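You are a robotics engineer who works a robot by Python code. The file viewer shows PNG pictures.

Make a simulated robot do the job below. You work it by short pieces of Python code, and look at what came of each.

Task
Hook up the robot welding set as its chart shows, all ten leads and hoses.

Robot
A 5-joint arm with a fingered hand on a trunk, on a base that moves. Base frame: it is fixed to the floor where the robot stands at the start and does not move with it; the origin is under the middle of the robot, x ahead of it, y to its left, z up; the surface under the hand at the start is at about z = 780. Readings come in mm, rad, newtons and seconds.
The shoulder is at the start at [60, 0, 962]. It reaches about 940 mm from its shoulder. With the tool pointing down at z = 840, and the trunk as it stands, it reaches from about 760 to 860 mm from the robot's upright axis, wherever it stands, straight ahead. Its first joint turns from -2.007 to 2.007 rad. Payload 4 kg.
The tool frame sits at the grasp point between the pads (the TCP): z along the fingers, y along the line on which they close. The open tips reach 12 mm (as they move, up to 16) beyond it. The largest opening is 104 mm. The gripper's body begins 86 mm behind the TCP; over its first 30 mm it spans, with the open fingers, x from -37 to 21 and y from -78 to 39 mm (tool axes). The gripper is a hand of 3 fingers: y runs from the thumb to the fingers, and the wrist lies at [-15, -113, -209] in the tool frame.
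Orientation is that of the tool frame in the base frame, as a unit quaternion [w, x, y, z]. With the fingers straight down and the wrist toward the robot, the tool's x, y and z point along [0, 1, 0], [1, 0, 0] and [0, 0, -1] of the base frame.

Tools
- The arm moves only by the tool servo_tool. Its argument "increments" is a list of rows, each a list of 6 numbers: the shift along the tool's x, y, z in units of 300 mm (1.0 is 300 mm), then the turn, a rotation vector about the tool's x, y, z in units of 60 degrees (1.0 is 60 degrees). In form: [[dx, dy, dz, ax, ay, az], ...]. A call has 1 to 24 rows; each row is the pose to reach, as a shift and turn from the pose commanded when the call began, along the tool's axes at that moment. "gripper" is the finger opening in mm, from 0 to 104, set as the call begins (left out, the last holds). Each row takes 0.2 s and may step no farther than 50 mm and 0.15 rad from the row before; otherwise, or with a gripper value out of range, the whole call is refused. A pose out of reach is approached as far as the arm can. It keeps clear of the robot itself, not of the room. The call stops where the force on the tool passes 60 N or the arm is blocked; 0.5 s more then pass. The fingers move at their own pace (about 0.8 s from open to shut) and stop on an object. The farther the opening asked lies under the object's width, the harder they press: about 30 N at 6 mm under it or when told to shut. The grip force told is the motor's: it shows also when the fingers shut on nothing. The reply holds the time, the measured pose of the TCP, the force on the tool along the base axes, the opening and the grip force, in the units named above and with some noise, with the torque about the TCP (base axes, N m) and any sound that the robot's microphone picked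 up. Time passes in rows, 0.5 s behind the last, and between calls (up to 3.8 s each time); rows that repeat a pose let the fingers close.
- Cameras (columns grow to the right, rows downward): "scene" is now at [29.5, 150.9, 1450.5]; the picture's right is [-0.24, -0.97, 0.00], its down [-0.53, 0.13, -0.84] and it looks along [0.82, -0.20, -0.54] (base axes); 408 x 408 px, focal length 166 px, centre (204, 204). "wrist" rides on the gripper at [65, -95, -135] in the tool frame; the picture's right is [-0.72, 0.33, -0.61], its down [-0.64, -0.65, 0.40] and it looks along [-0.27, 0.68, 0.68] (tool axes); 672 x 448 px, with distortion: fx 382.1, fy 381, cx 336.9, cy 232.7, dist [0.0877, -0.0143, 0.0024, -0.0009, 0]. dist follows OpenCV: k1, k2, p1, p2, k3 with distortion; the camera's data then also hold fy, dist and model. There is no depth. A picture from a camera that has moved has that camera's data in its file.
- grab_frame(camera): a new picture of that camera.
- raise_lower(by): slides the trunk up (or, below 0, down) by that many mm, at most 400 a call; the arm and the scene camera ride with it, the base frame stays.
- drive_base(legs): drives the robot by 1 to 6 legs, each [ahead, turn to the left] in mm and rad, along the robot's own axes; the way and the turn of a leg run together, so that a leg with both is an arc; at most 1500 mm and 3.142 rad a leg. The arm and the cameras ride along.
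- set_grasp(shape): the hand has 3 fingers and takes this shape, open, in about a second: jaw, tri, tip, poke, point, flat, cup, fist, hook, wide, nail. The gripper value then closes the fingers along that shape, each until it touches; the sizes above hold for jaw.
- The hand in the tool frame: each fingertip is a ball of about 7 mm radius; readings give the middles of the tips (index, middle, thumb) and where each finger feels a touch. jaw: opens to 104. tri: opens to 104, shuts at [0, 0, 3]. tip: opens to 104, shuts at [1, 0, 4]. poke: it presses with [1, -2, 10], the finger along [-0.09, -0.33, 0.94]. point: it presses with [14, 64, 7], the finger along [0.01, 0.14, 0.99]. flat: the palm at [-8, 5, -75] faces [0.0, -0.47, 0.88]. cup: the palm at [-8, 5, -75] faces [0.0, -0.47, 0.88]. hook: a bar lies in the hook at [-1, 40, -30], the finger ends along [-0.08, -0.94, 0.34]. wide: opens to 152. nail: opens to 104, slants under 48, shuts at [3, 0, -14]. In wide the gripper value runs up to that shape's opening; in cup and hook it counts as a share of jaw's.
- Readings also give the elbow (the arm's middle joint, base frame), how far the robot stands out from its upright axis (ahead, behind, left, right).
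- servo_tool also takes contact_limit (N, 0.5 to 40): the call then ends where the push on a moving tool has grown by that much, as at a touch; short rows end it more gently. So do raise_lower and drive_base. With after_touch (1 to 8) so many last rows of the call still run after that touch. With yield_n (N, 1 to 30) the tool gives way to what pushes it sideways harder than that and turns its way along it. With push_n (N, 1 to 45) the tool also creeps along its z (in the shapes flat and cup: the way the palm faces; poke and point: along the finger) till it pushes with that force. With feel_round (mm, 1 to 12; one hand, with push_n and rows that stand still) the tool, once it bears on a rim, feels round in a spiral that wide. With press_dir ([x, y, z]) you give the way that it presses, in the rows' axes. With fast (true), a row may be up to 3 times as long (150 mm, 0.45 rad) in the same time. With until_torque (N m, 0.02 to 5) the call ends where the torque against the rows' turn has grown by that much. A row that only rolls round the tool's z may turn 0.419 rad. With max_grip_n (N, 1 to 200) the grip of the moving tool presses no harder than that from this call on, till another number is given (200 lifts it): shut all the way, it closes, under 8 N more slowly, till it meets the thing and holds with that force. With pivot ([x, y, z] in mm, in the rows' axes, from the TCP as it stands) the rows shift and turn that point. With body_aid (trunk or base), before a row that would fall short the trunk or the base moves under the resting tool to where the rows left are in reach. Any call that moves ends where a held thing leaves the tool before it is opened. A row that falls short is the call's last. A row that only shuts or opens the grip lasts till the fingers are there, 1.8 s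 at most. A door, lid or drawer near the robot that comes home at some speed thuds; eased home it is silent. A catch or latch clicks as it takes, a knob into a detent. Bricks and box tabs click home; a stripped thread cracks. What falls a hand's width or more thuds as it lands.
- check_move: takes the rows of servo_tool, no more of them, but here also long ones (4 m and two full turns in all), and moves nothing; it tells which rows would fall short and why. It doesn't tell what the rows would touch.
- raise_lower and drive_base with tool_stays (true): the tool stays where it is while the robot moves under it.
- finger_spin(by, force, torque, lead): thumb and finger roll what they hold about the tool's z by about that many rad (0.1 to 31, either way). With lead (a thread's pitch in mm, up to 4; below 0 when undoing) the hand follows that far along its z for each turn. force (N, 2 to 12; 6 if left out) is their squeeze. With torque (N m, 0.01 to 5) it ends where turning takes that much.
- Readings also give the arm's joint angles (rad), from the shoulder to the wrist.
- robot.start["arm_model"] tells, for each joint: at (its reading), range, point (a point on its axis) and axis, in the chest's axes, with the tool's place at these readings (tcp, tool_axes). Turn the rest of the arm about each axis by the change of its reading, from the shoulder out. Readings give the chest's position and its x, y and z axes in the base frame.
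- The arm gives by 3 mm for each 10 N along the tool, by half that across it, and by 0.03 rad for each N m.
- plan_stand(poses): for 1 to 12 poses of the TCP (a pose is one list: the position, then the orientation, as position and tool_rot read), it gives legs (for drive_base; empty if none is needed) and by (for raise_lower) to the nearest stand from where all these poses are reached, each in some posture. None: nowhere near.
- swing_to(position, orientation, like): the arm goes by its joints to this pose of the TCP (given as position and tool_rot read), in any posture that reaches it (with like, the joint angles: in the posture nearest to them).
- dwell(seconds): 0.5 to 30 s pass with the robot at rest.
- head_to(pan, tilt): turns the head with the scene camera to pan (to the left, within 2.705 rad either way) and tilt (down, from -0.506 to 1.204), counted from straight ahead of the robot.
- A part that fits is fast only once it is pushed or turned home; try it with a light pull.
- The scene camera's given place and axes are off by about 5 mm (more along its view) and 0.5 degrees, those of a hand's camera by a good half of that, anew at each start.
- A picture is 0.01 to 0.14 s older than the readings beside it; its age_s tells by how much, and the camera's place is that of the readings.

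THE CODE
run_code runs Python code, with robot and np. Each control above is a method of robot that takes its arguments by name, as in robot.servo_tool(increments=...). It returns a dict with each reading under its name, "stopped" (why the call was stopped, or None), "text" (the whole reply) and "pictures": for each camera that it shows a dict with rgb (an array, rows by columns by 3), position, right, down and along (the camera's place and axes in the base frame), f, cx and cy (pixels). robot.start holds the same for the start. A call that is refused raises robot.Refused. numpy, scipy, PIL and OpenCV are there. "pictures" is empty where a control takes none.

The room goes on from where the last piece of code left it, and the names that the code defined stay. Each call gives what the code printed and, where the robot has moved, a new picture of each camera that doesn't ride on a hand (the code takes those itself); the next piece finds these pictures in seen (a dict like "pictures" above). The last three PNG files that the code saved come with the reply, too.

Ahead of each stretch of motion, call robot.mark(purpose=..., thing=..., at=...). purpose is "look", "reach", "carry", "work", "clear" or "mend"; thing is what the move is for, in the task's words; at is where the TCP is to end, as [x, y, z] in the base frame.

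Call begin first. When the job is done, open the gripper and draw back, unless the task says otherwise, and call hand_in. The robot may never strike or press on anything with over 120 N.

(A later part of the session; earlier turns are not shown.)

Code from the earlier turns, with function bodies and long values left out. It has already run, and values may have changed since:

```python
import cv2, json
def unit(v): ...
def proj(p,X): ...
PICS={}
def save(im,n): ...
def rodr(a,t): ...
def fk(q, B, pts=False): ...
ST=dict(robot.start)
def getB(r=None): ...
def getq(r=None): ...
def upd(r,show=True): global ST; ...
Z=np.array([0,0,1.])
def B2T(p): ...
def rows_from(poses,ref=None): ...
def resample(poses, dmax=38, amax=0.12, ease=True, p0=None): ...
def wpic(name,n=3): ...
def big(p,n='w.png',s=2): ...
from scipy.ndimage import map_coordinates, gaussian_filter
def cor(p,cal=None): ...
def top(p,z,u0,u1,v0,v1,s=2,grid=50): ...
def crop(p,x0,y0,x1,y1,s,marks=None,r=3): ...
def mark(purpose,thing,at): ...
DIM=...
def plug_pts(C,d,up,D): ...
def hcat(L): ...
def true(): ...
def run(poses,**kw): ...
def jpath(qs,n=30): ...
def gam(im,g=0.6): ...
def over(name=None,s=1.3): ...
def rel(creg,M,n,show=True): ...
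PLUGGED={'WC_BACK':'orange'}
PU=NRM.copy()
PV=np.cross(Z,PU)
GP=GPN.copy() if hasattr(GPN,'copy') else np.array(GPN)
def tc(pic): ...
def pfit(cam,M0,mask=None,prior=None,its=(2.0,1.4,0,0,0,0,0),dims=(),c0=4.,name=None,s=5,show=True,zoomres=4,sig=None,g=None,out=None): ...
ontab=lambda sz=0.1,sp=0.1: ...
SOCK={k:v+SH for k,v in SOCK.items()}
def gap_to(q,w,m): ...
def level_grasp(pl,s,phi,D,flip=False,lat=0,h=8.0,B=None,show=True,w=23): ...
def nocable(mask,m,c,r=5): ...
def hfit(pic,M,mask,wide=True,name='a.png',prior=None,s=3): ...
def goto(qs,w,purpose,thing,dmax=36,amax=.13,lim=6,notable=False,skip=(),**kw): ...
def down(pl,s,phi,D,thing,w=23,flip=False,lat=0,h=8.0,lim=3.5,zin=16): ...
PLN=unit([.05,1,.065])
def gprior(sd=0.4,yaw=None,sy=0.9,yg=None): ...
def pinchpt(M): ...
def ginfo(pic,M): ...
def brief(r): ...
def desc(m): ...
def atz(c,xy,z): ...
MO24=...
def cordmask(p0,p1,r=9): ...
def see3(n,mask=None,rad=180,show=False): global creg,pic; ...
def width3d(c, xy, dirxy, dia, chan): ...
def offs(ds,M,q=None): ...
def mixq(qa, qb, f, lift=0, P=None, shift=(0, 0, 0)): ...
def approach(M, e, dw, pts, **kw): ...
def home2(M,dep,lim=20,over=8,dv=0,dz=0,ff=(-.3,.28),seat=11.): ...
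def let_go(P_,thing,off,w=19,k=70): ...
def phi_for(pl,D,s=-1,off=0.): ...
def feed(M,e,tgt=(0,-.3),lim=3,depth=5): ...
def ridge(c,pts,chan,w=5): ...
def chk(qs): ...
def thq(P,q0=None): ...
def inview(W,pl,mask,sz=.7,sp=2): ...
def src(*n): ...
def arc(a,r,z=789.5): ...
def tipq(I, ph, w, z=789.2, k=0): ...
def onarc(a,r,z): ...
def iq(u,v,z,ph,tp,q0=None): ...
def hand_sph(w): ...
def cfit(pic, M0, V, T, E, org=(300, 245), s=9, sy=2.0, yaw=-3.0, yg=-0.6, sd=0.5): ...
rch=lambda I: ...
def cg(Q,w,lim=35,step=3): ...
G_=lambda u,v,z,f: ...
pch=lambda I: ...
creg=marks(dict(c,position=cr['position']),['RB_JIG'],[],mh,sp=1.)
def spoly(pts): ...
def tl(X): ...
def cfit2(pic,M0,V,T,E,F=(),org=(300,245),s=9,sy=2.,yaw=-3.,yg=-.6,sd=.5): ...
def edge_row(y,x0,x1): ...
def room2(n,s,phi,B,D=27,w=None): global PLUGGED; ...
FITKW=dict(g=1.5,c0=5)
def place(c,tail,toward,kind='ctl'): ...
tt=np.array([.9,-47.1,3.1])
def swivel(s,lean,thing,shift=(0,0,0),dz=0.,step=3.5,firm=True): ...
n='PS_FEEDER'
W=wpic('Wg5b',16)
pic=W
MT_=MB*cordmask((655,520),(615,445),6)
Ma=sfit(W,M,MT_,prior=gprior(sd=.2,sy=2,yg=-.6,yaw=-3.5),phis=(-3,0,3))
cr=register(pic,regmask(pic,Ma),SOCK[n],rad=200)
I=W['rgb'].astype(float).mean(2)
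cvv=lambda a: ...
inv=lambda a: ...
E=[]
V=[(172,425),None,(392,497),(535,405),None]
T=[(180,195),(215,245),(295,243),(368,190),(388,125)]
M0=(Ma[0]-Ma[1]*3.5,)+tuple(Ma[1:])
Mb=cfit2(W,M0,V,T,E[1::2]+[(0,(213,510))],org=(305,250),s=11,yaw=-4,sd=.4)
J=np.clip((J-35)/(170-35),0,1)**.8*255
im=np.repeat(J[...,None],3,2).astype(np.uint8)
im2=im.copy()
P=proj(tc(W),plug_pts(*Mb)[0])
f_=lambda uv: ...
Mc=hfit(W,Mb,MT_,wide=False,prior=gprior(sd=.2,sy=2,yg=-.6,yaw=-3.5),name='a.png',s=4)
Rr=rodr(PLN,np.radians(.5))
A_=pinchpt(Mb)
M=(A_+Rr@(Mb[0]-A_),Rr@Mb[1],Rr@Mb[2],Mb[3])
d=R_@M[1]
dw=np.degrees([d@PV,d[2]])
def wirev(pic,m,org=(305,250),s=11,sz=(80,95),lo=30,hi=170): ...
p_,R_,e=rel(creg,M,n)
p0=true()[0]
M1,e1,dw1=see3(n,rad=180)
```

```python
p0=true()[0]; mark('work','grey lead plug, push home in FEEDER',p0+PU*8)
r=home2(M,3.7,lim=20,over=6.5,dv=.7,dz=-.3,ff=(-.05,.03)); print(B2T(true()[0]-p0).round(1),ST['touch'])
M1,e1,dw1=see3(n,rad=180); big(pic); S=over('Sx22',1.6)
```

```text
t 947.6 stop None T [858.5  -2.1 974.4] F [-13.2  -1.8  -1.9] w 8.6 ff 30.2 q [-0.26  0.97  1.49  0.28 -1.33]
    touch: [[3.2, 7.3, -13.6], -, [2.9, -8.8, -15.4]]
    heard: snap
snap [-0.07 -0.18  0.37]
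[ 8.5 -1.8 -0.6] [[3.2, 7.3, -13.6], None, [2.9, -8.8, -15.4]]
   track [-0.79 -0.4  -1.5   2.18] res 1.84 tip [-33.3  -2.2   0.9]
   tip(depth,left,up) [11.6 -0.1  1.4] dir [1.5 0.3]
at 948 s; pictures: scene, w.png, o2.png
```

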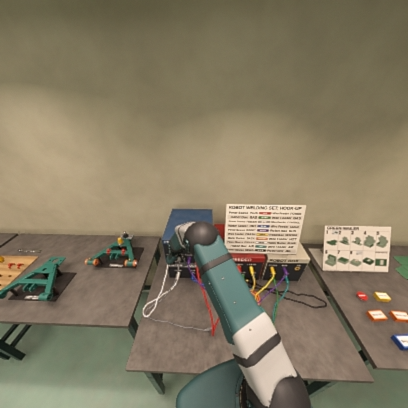

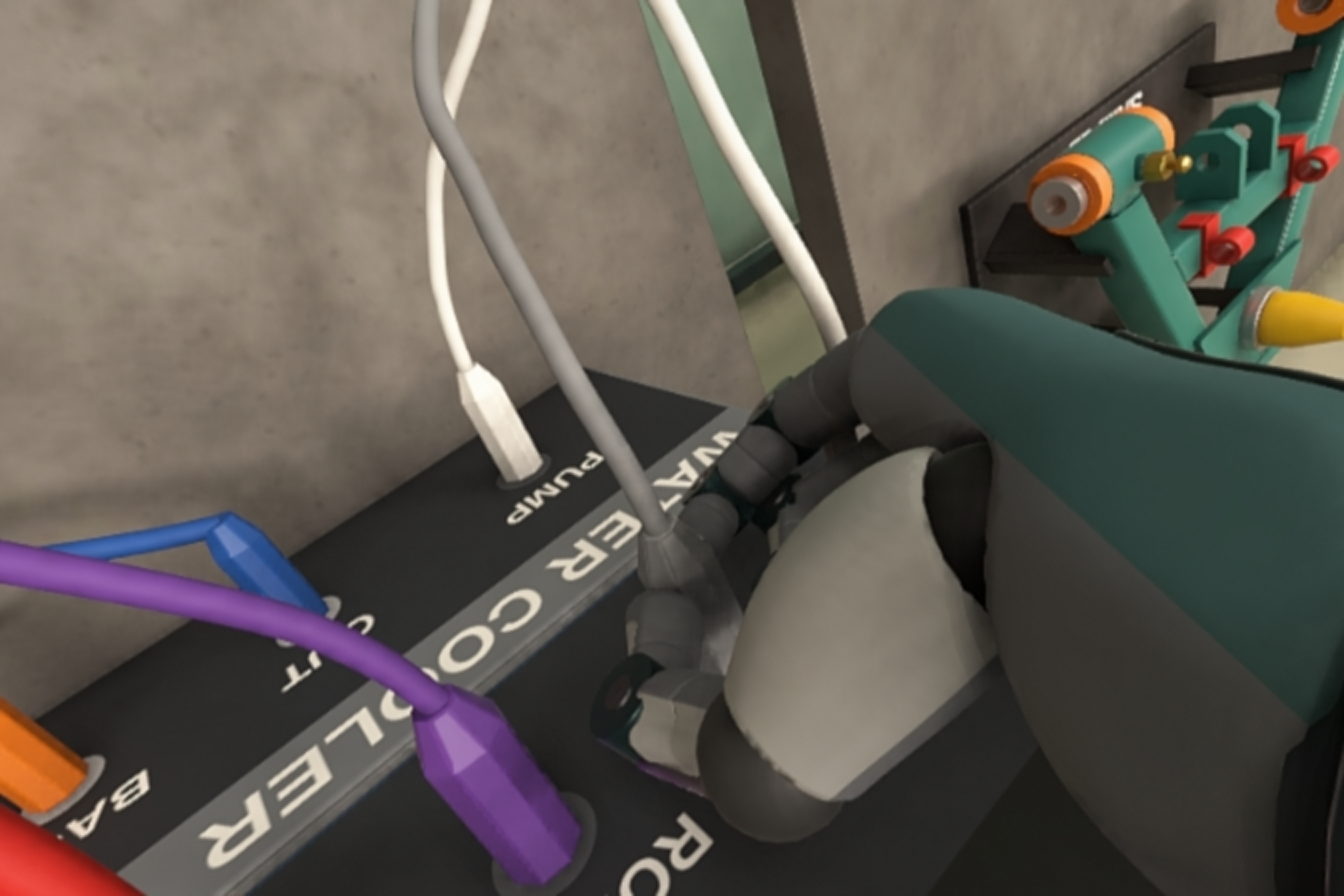

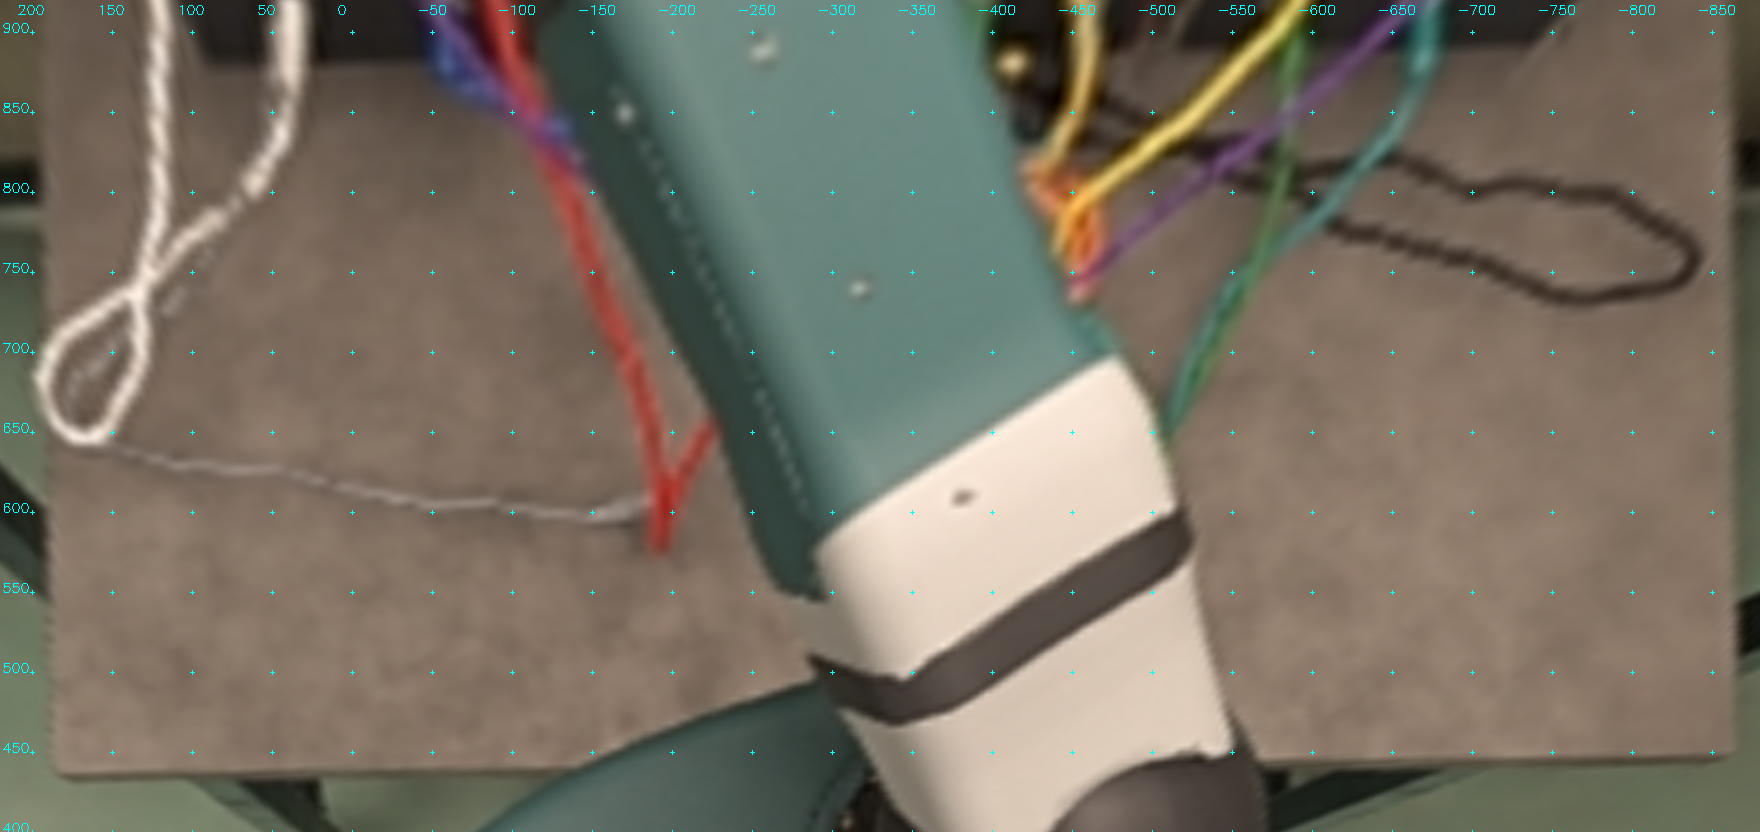

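```python
M=M1; PLUGGED['PS_FEEDER']='grey'; B=getB(); p,R=true()
qs=offs([(-8,-.5,2.5),(-15,1.5,11),(-23,3,28),(-38,2,55)],M); Pa,Q=jpath(qs)
Mw=(SOCK[n],PU,Z,DIM['ctl']); Mco=(SOCK['PS_COOLER'],PU,Z,DIM['ctl']); print([gap_to(q,18,Mw) for q in Q[:95:9]]); print([gap_to(q,18,Mco) for q in Q[:95:9]])
r=let_go(Pa,'grey lead plug',-PU*4.5-PV*1.2+Z*.8,w=18,k=92)
qh=iq(603,-148,852,13,tt,G_(645,-110,880,13)); q0=getq(); qs=[mixq(q0,qh,.3,P=(765,-12,1035)),mixq(q0,qh,.8,P=(668,-85,960)),qh]; print(cg(jpath(qs)[1],60,30))
r=goto(qs,78,'reach','second grey plug, to slide it from under the red lead',dmax=38,amax=.13)
W=wpic('Wg7'); big(W); print(ST['fingertips']); S=over('Sx23',1.6)
```

```text
[(0.1, 14), (0.2, 14), (0.1, 0), (-0.3, 0), (-0.2, 0), (0.7, 0), (2.4, 0), (5.5, 0), (9.5, 0), (14.3, 0), (19.5, 0)]
[(2.0, 6), (3.8, 6), (4.8, 20), (6.3, 20), (7.5, 19), (9.2, 19), (11.7, 4), (13.8, 4), (16.1, 2), (19.3, 2), (23.5, 2)]
t 950.2 stop None T [ 823.6    0.5 1028.7] F [ 0.3 -0.1  0.7] w 17.6 ff 0.1 q [-0.3   0.79  1.65  0.29 -1.29]
{'white': ((26.4, 2), 0)}
path [('PS_COOLER', 22.8, (2, 0)), ('PS_FEEDER', 40.4, (0, 0)), ('PS', 52.8, (19, 0))]
t 953.6 stop None T [ 636.5 -111.4  853.6] F [0.6 0.3 0. ] w 80.5 ff 0.0 q [-0.24  1.1   2.32 -0.96 -0.36]
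[[0.4, 46.2, 3.9], [-9.1, -3.7, -47.0], [-0.1, -47.1, 2.9]]
at 954 s; pictures: scene, w.png, o2.png
```

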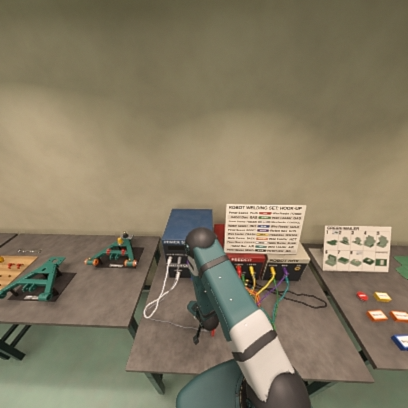

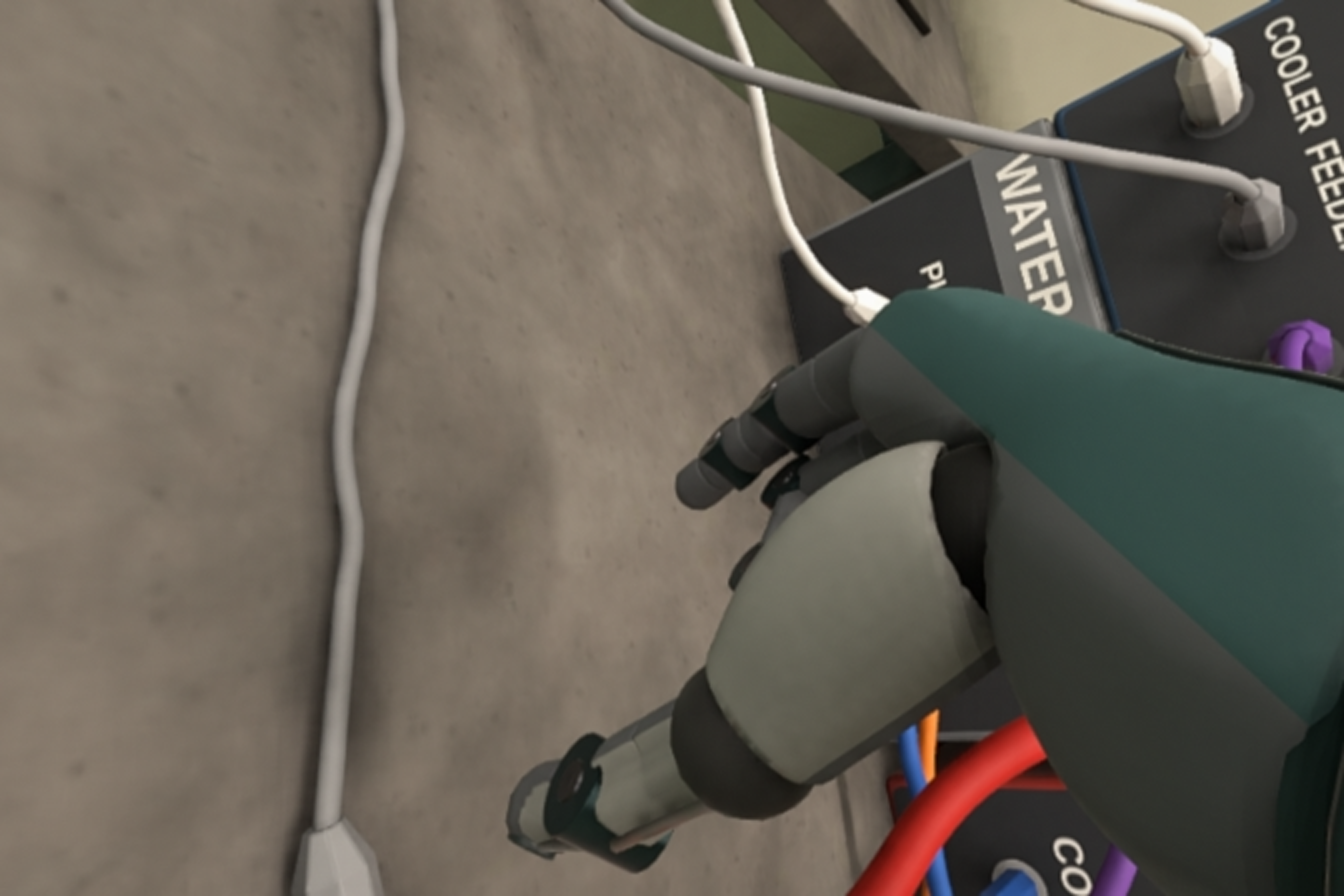

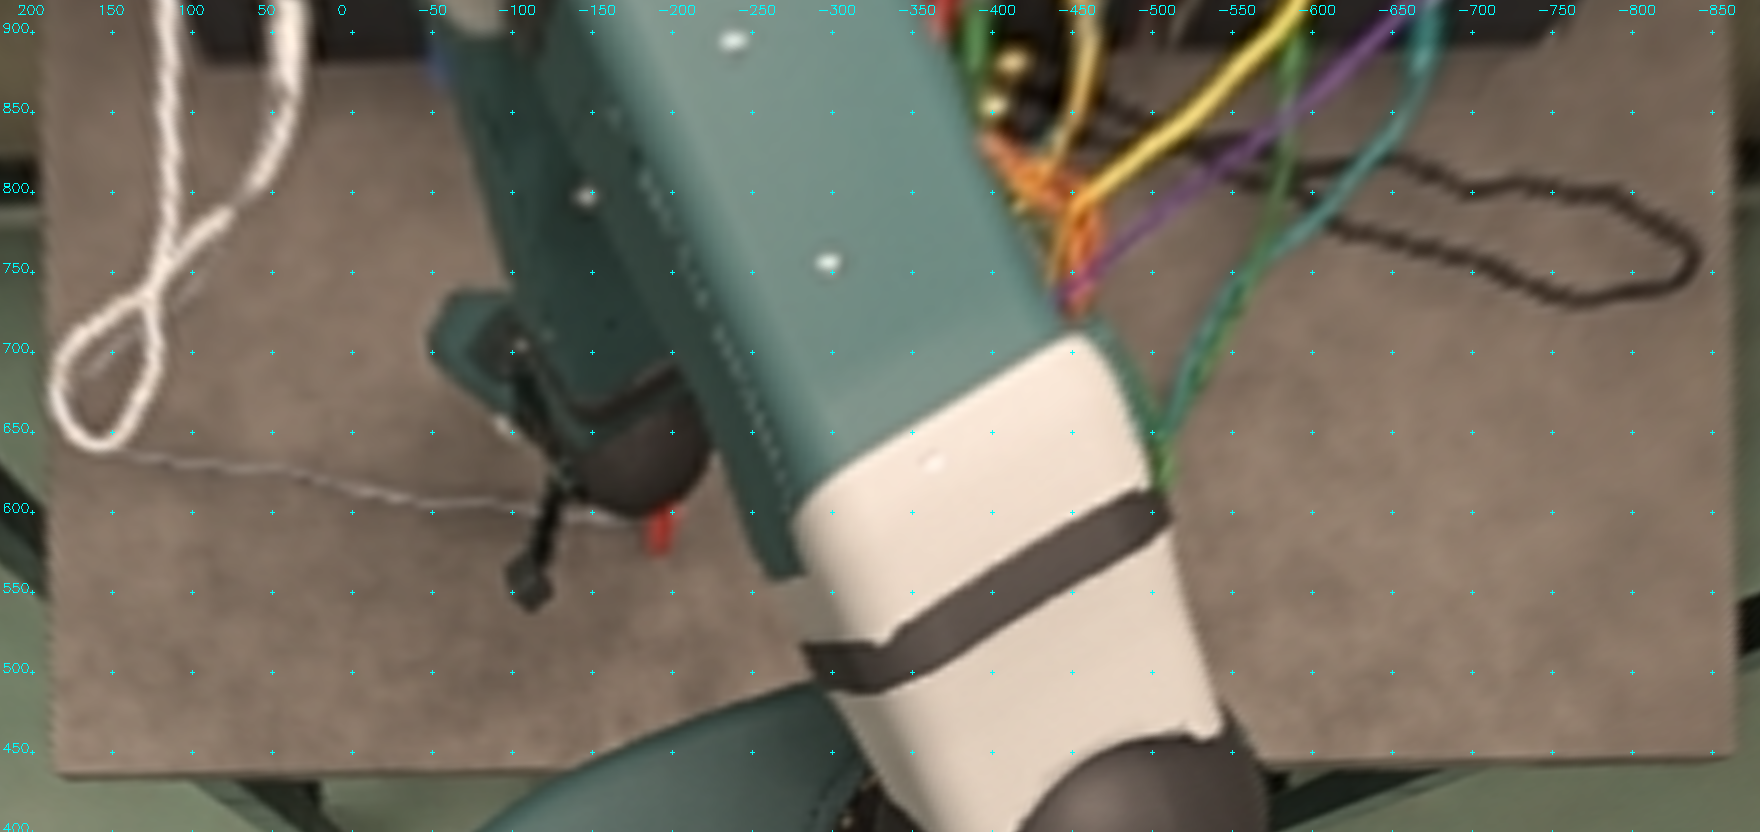

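```python
c=cor(W); mk=cordmask((328,820),(336,700),5); mk[444:]=0; best=None
for ro in (0,11,22,33):
    m0=place(c,(326,826),(343,900)); m0=(m0[0],m0[1],rodr(m0[1],np.radians(ro))@Z,m0[3]); m,cost=pfit(c,m0,mk,prior=ontab(.5,1.5),its=(2,1.4,1,0,0,0),show=False,**FITKW); print(round(cost,2),desc(m))
    if best is None or cost<best[0]: best=(cost,m)
pl=best[1]; lat=unit(np.cross(Z,pl[1])); X=B2T(pl[0]-pl[1]*30-lat*4); print(X)
for f in (13,20,26):
    q=iq(X[0],X[1],803,f,tt); pp,RR=fk(q,B); print(f,q.round(2),cg(q[None],78,40),'wrist',B2T(pp+RR@np.array([-15,-113,-209])).round(0),'cam',B2T(pp+RR@np.array([69.5,-106,-146])).round(0)); chk([q])
save(hcat([top(PICS['Sx22'],788,540,700,-260,-90,5),gam(crop(W,120,380,220,448,8),.8)]),'a.png')
```

```text
0.22 mid [ 595.9 -172.7  787.8] ang -78.1 pitch -0.1 tip [ 602. -203.  788.] tail [ 591. -147.  788.]
0.22 mid [ 595.9 -172.7  787.7] ang -78.1 pitch -0.2 tip [ 602. -203.  788.] tail [ 591. -147.  788.]
0.39 mid [ 595.6 -173.1  787.9] ang -79.3 pitch 0.8 tip [ 601. -204.  788.] tail [ 591. -148.  788.]
0.51 mid [ 596.9 -174.1  787.7] ang -79.1 pitch 3.1 tip [ 603. -205.  789.] tail [ 592. -149.  786.]
[ 589.913 -163.724  787.768]
13 [-0.21  1.26  2.26 -1.06 -0.37] {'red1': ((10.3, 27), 0), 'redA': ((25.6, 26), 0)} wrist [ 520. -187. 1013.] cam [ 477. -134.  933.]
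every row is in reach
fingertips at the last pose, as now bent (base frame): [[660.0, 82.0, 802.0], [633.0, 40.0, 854.0], [614.0, 1.0, 803.0]]
20 [-0.25  1.29  2.27 -1.14 -0.54] {'red1': ((9.3, 27), 0), 'redA': ((24.6, 27), 0)} wrist [ 505. -185. 1008.] cam [ 461. -146.  920.]
every row is in reach
fingertips at the last pose, as now bent (base frame): [[645.0, 89.0, 802.0], [620.0, 45.0, 853.0], [614.0, 1.0, 803.0]]
26 [-0.28  1.33  2.28 -1.24 -0.68] {'red1': ((8.3, 27), 0), 'redA': ((23.4, 27), 0)} wrist [ 490. -186. 1001.] cam [ 450. -158.  907.]
every row is in reach
fingertips at the last pose, as now bent (base frame): [[633.0, 92.0, 802.0], [609.0, 46.0, 852.0], [613.0, 1.0, 803.0]]
at 954 s; pictures: scene, a.png
```

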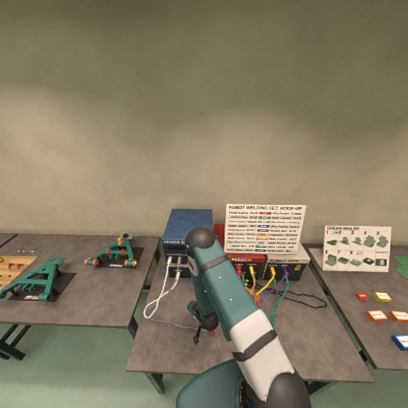

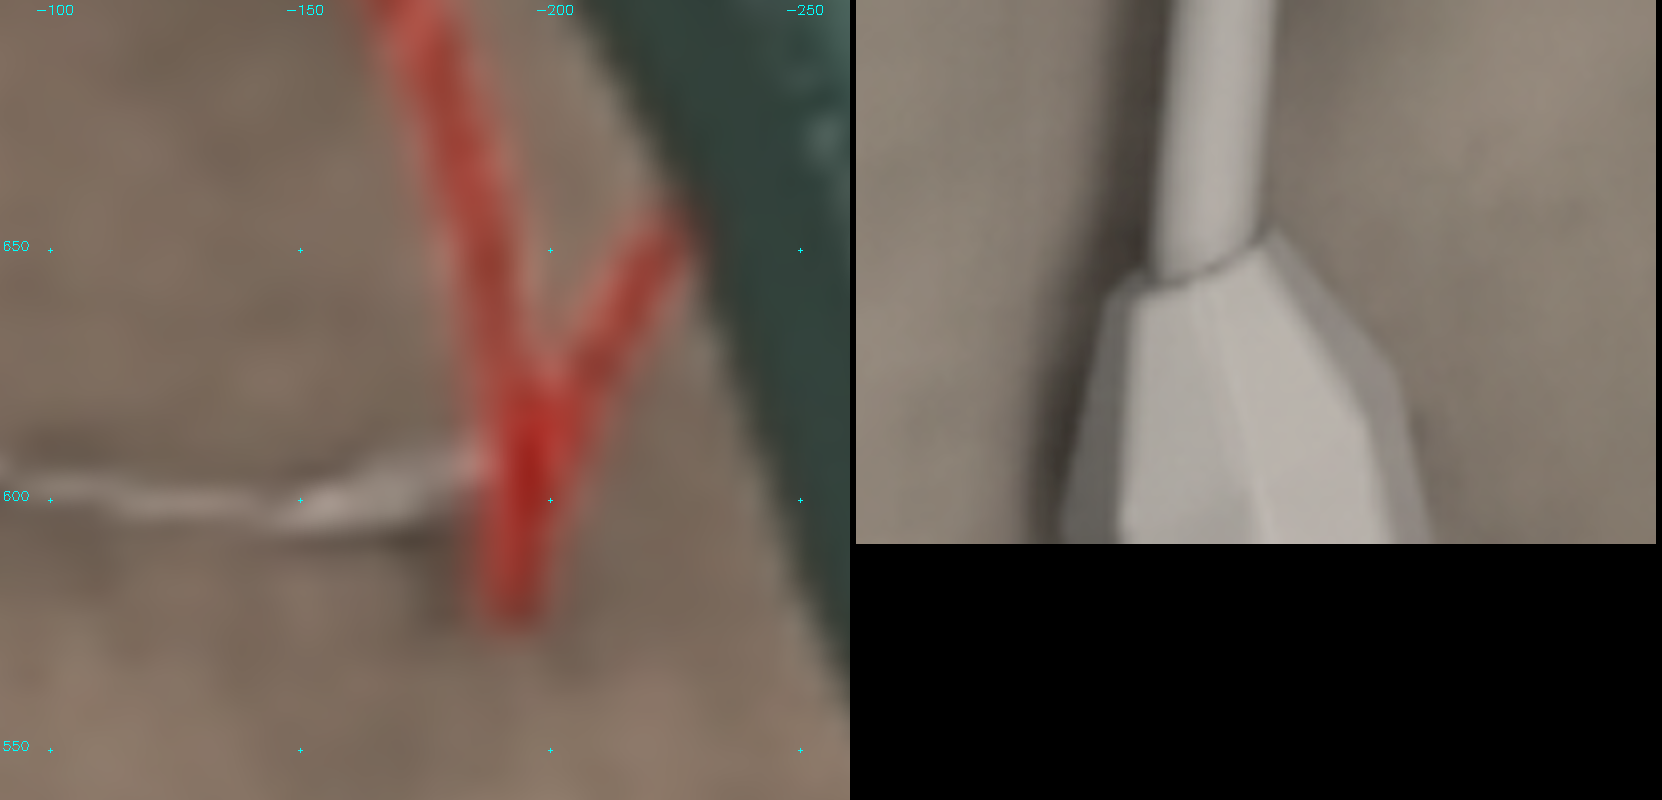

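```python
B=getB(); pm,Rm=fk(getq(),B); p,R=true(); cur=B2T(pm+Rm@tt); err=cur-B2T(p+R@tt); print(err); tg=B2T(pl[0]-pl[1]*28-lat*5.5)+np.array([1.,-2.,0])
out=[fk(iq(*x,13,tt),B) for x in [(cur[0]-2,cur[1]-3,cur[2]-8),(tg[0]+3,tg[1]+6,832),(tg[0],tg[1]+1,819),(tg[0],tg[1],814)]]
mark('reach','second grey plug, to slide it from under the red lead',out[-1][0]); r=upd(robot.servo_tool(increments=rows_from(out,(pm,Rm))),False); brief(r); p,R=true(); print(B2T(p+R@tt))
W=wpic('Wg8'); big(W); c=cor(W); mk=np.ones((448,672),np.uint8); cv2.fillPoly(mk,[(np.array([(500,800),(515,762),(560,750),(600,725),(720,670),(720,885),(640,885),(555,868),(507,850)])/2).astype(np.int32)],0); mk[444:]=0
pl2,cost=pfit(c,pl,nocable(mk,pl,c,5),prior=ontab(.5,1.5),its=(2.5,2,1.4,1,0,0,0),show=False,**FITKW); print(round(cost,2),desc(pl2)); dd=p+R@tt-pl2[0]; print('D',-dd@pl2[1],'lat',dd@unit(np.cross(Z,pl2[1])))
```

```text
[-0.456  0.67  -0.647]
t 954.9 stop None T [ 624.2 -136.7  816.5] F [0.5 0.5 0. ] w 80.5 ff 0.0 q [-0.2   1.24  2.29 -1.06 -0.36]
[ 589.546 -168.872  813.898]
0.26 mid [ 597.3 -173.4  787.8] ang -78.2 pitch 0.1 tip [ 604. -204.  788.] tail [ 592. -148.  788.]
D 25.958988565237263 lat -6.620998174213273
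at 955 s; pictures: scene, w.png
```

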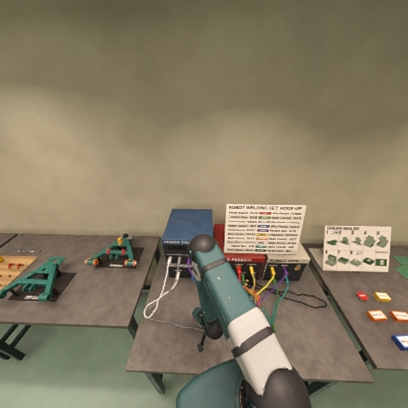

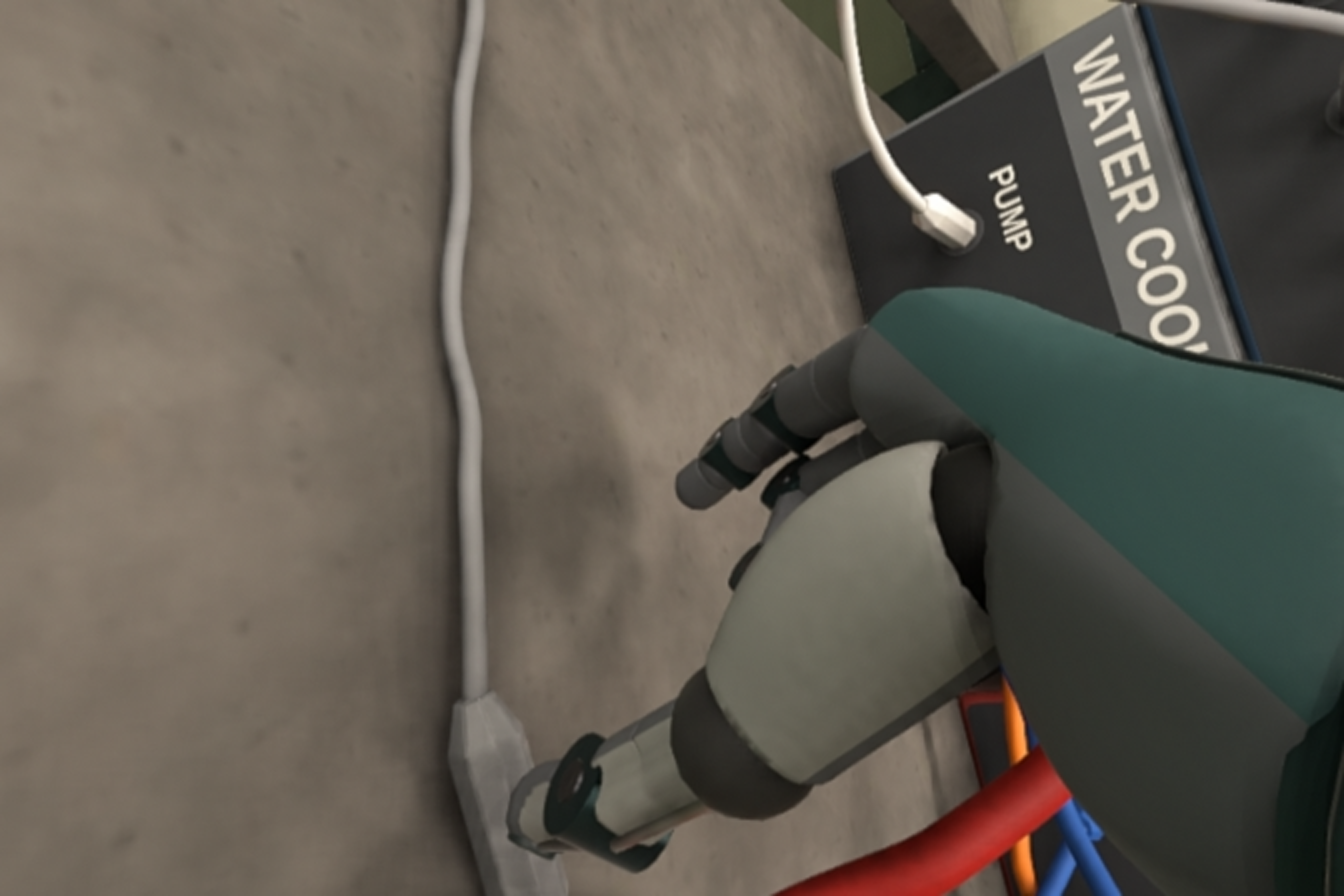

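```python
pm,Rm=fk(getq(),B); cur=B2T(pm+Rm@tt)
out=[fk(iq(cur[0]+1.2,cur[1]+.3,cur[2]-dz,13,tt),B) for dz in (4,7.5,9.5,11.5,13.5,15.5,17.5,19.5)]
r=upd(robot.servo_tool(increments=rows_from(out,(pm,Rm)),contact_limit=2.2),False); brief(r); p,R=true(); print(B2T(p+R@tt))
pm,Rm=fk(getq(),B); cur=B2T(pm+Rm@tt); dd=np.array([np.cos(np.radians(46)),np.sin(np.radians(46))]); ss=[1.5,4,8,14,22,32,43,55,67,79,89,97,102,104]
out=[fk(iq(*(cur[:2]+dd*s_),cur[2],13+8*s_/104,tt),B) for s_ in ss]
mark('work','second grey plug, slide it from under the red lead',out[-1][0]); r=upd(robot.servo_tool(increments=rows_from(out,(pm,Rm)),push_n=2.2,press_dir=[float(x) for x in Rm.T@(-Z)]),False); brief(r); p,R=true(); print(B2T(p+R@tt))
W=wpic('Wg9'); big(W); S=over('Sx24',1.6)
```

```text
t 956.8 stop stopped in row 7: the force on the tool changed by as much a T [ 624.2 -136.3  803.7] F [-0.4  0.4  0.8] w 79.5 ff 0.0 q [-0.2   1.27  2.26 -1.06 -0.36]
    touch: [-, -, [-0.3, -42.2, 8.8]]
[ 590.498 -167.91   801.068]
t 959.9 stop None T [686.8 -54.9 798.5] F [0.5 0.8 0. ] w 78.7 ff 0.1 q [-0.31  1.27  2.02 -0.89 -0.57]
[664.171 -94.164 795.561]
at 960 s; pictures: scene, w.png, o2.png
```

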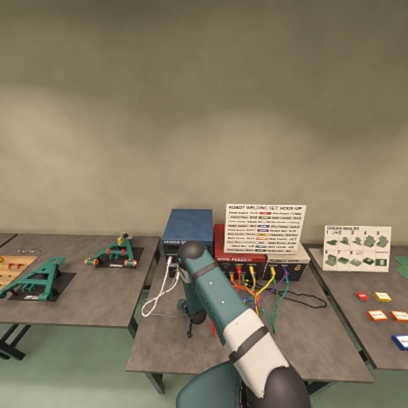

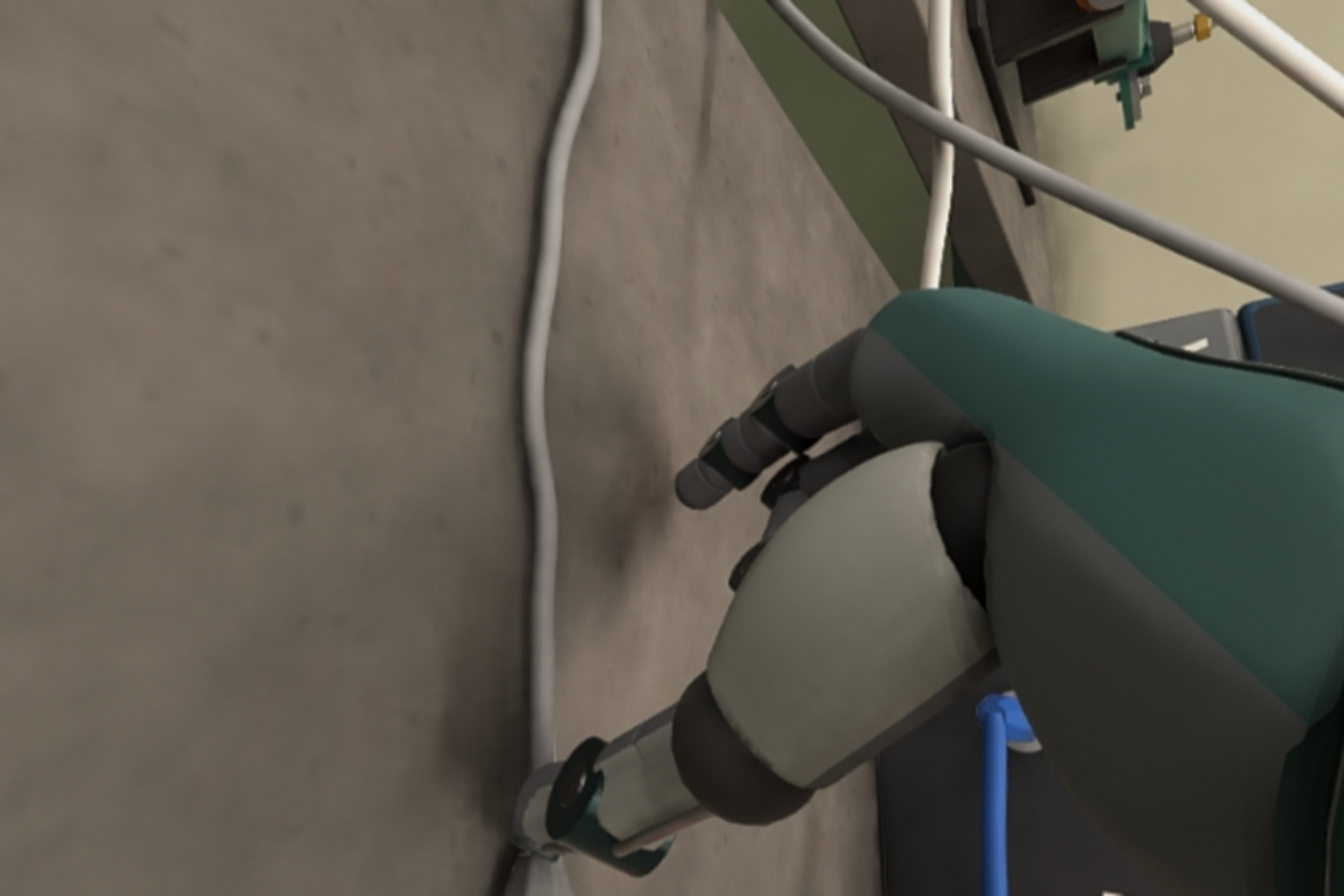

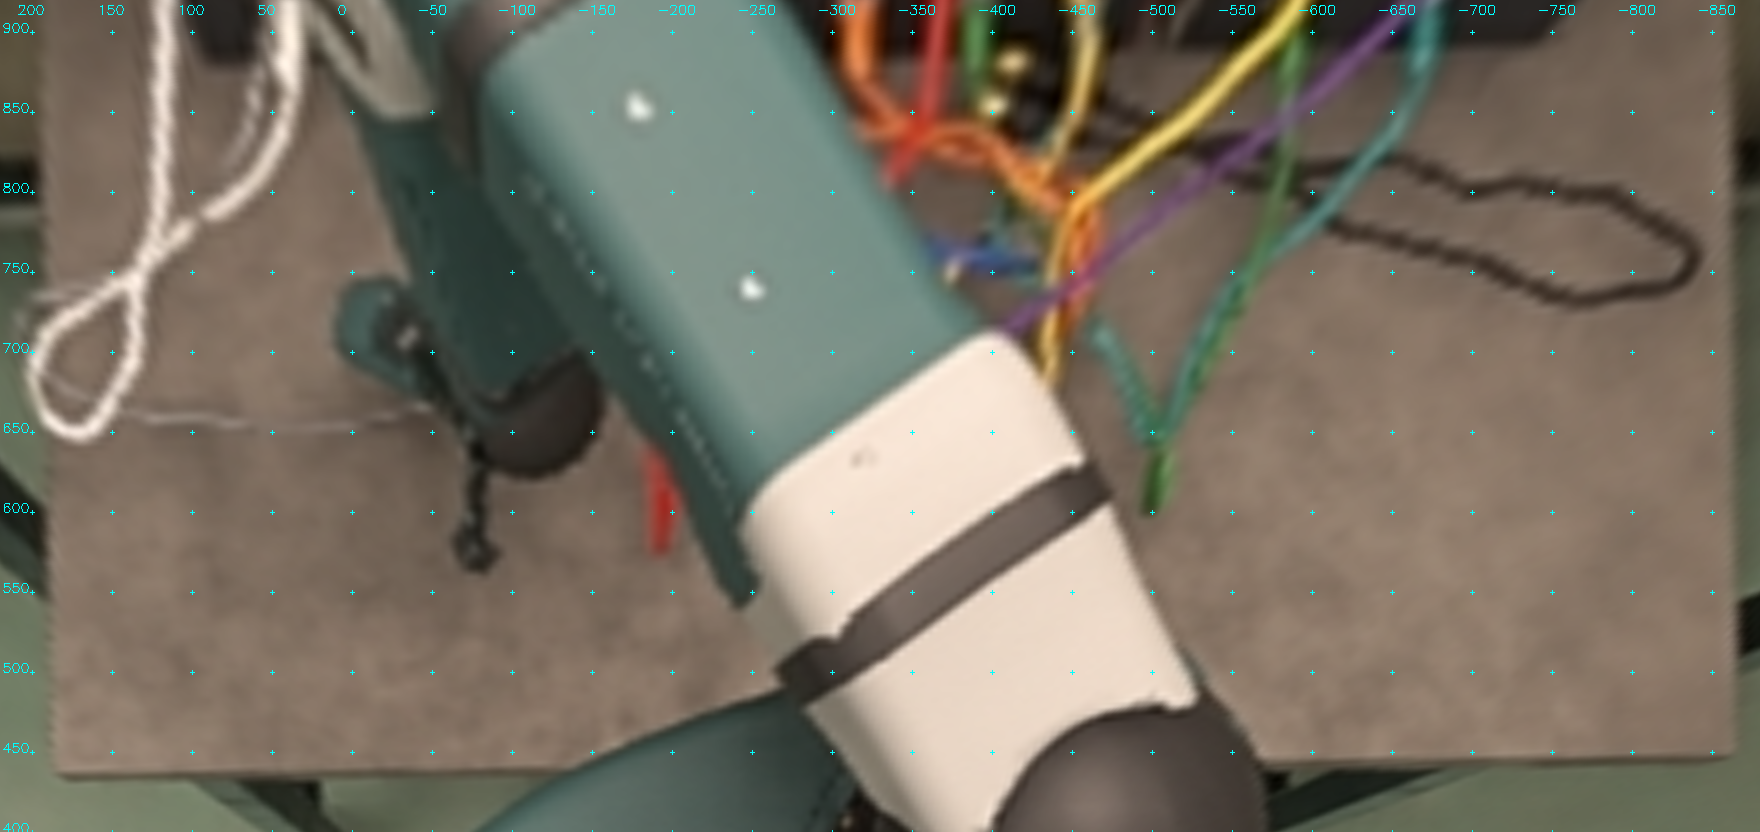

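```python
c=cor(W); m0=place(c,(541,838),(535,896)); print(desc(m0),[atz(c,xy,783) for xy in [(543,740),(543,560),(535,380),(560,160)]])
Pg=B2T(m0[0]-m0[1]*27); q0=getq(); qg=G_(Pg[0],Pg[1]+4,838,-3)
qs=[mixq(q0,qg,.03,P=B2T(fk(q0,B)[0]+fk(q0,B)[1]@GP)+[-3,-2,11]),mixq(q0,qg,.5,P=(Pg[0]+3,Pg[1]+32,838)),qg]; print(cg(jpath(qs)[1],78,30))
mark('reach','second grey plug',fk(qg,B)[0]-Z*50); r=run(resample(jpath(qs)[0],16,.09))
W=wpic('Wg10'); big(W)
```

```text
mid [ 670.3 -127.4  787.8] ang -88.6 pitch 0.0 tip [ 671. -159.  788.] tail [ 670. -101.  788.] [(np.float64(672.0), np.float64(-83.0), np.float64(783.0)), (np.float64(665.0), np.float64(-45.0), np.float64(783.0)), (np.float64(655.0), np.float64(-3.0), np.float64(783.0)), (np.float64(654.0), np.float64(61.0), np.float64(783.0))]
{'red1': ((-5.9, 37), 90), 'pur2': ((16.3, 36), 90)}
t 962.5 stop None T [ 670.6 -118.7  823.2] F [-0.6  0.4  0.7] w 78.4 ff 0.0 q [-0.14  1.18  2.18 -0.86  0.09]
at 963 s; pictures: scene, w.png
```

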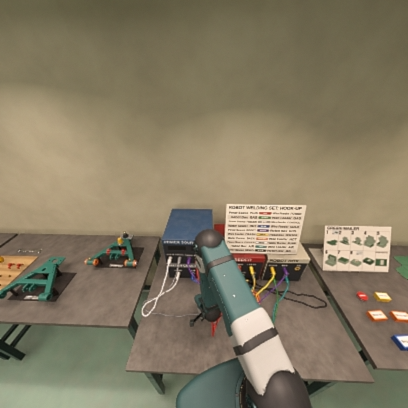

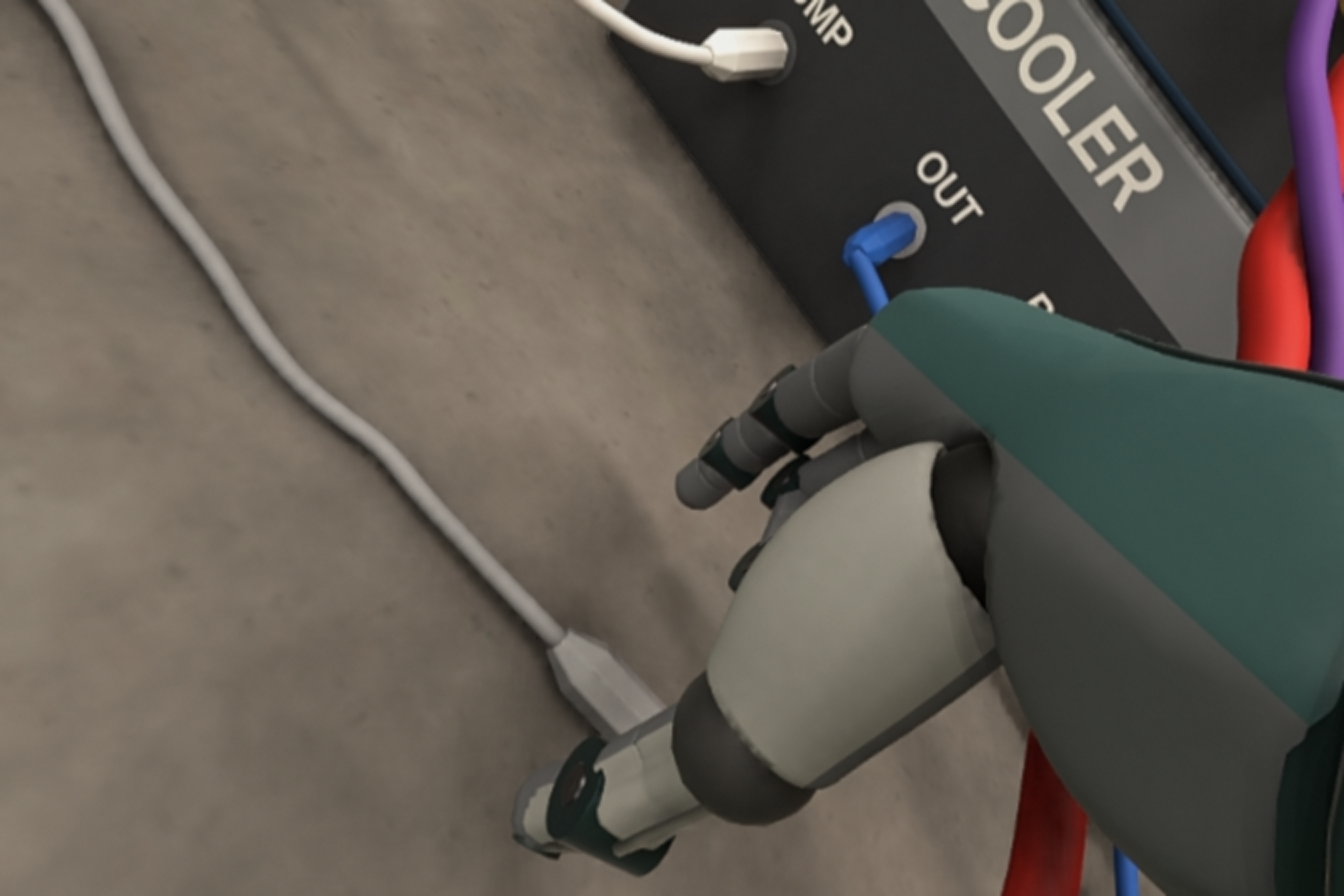

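```python
c=cor(W); mk=cordmask((553,633),(470,550),5); cv2.fillPoly(mk,[(np.array([(590,740),(665,700),(700,660),(760,660),(760,885),(560,885)])/2).astype(np.int32)],0); best=None
for ro in (0,11,22,33):
    m0=place(c,(558,638),(636,720)); m0=(m0[0],m0[1],rodr(m0[1],np.radians(ro))@Z,m0[3]); m,cost=pfit(c,m0,mk,prior=ontab(.5,1.5),its=(2,1.4,1,0,0,0),show=False,**FITKW); print(round(cost,2),desc(m))
    if best is None or cost<best[0]: best=(cost,m)
pl=best[1]; print(phi_for(pl,26))
for xy,d in [((1275,310),(0,1)),((1047,840),(-.1,1))]: print('red',width3d(c,xy,d,9,rch))
for f in (-12,-6,0):
    q=level_grasp(pl,-1,f,26,w=25); print(cg(q[None],25,30))
```

```text
0.17 mid [ 671.6 -140.1  787.8] ang -80.9 pitch 0.0 tip [ 677. -171.  788.] tail [ 667. -114.  788.]
0.17 mid [ 671.6 -140.1  787.7] ang -81.1 pitch 0.2 tip [ 676. -171.  788.] tail [ 668. -114.  788.]
0.2 mid [ 671.7 -140.6  787.8] ang -81.0 pitch 0.7 tip [ 677. -172.  788.] tail [ 668. -115.  787.]
0.17 mid [ 671.6 -140.   787.7] ang -80.9 pitch -0.0 tip [ 677. -171.  788.] tail [ 667. -114.  788.]
-9.53782476408495
red (array([ 831., -158.,  929.]), np.float64(21.7))
red (array([ 778., -275.,  796.]), np.float64(14.9))
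phi -12 e 0.0 off -3.2 q [-0.08  1.36  2.08 -0.97  0.34] own (-0.9, 14) [('WC_BACK', 113.9, 6), ('WC_OUT', 129.1, 6)]
{'red1': ((-22.2, 39), 0)}
phi -6 e 0.0 off 4.8 q [-0.09  1.34  2.08 -0.93  0.17] own (0.9, 14) [('WC_BACK', 116.4, 6), ('WC_OUT', 127.1, 6)]
{'red1': ((-18.7, 39), 0)}
phi 0 e 0.0 off 13.4 q [-0.11  1.33  2.07 -0.91  0.  ] own (2.5, 24) [('WC_BACK', 116.8, 36), ('WC_OUT', 127.2, 6)]
{'red1': ((-14.7, 46), 0)}
at 963 s; pictures: none, as the robot has not moved
```

```python
qg=down(pl,-1,-3.,26,'second grey plug',w=25,zin=22,lim=4.5)
W=wpic('Wg11'); big(W); pl4=inview(W,pl,MO24)
```

```text
phi -3.0 e 0.0 off 9.1 q [-0.1   1.33  2.08 -0.91  0.09] own (1.8, 14) [('WC_BACK', 116.9, 36), ('WC_OUT', 126.9, 6)]
path [('table', 13.2, (0, 60)), ('WC_BACK', 115.4, (6, 38)), ('WC_OUT', 122.0, (6, 8))]
own (0.1, 14)
t 965.8 stop None T [ 669.8 -134.3  772. ] F [-0.2  0.7  0.8] w 24.3 ff 0.0 q [-0.1   1.34  2.08 -0.92  0.09]
    touch: [[6.0, 16.0, -5.8], -, -]
left [ 0.4 -1.6  0.2]
0.24 mid [ 672.8 -138.3  787.8] ang -81.2 pitch 1.1 tip [ 678. -169.  788.] tail [ 669. -113.  787.] D 26.1 axis [  1.9   1.  -13.9] yaw -9.4
at 966 s; pictures: scene, w.png, a.png
```

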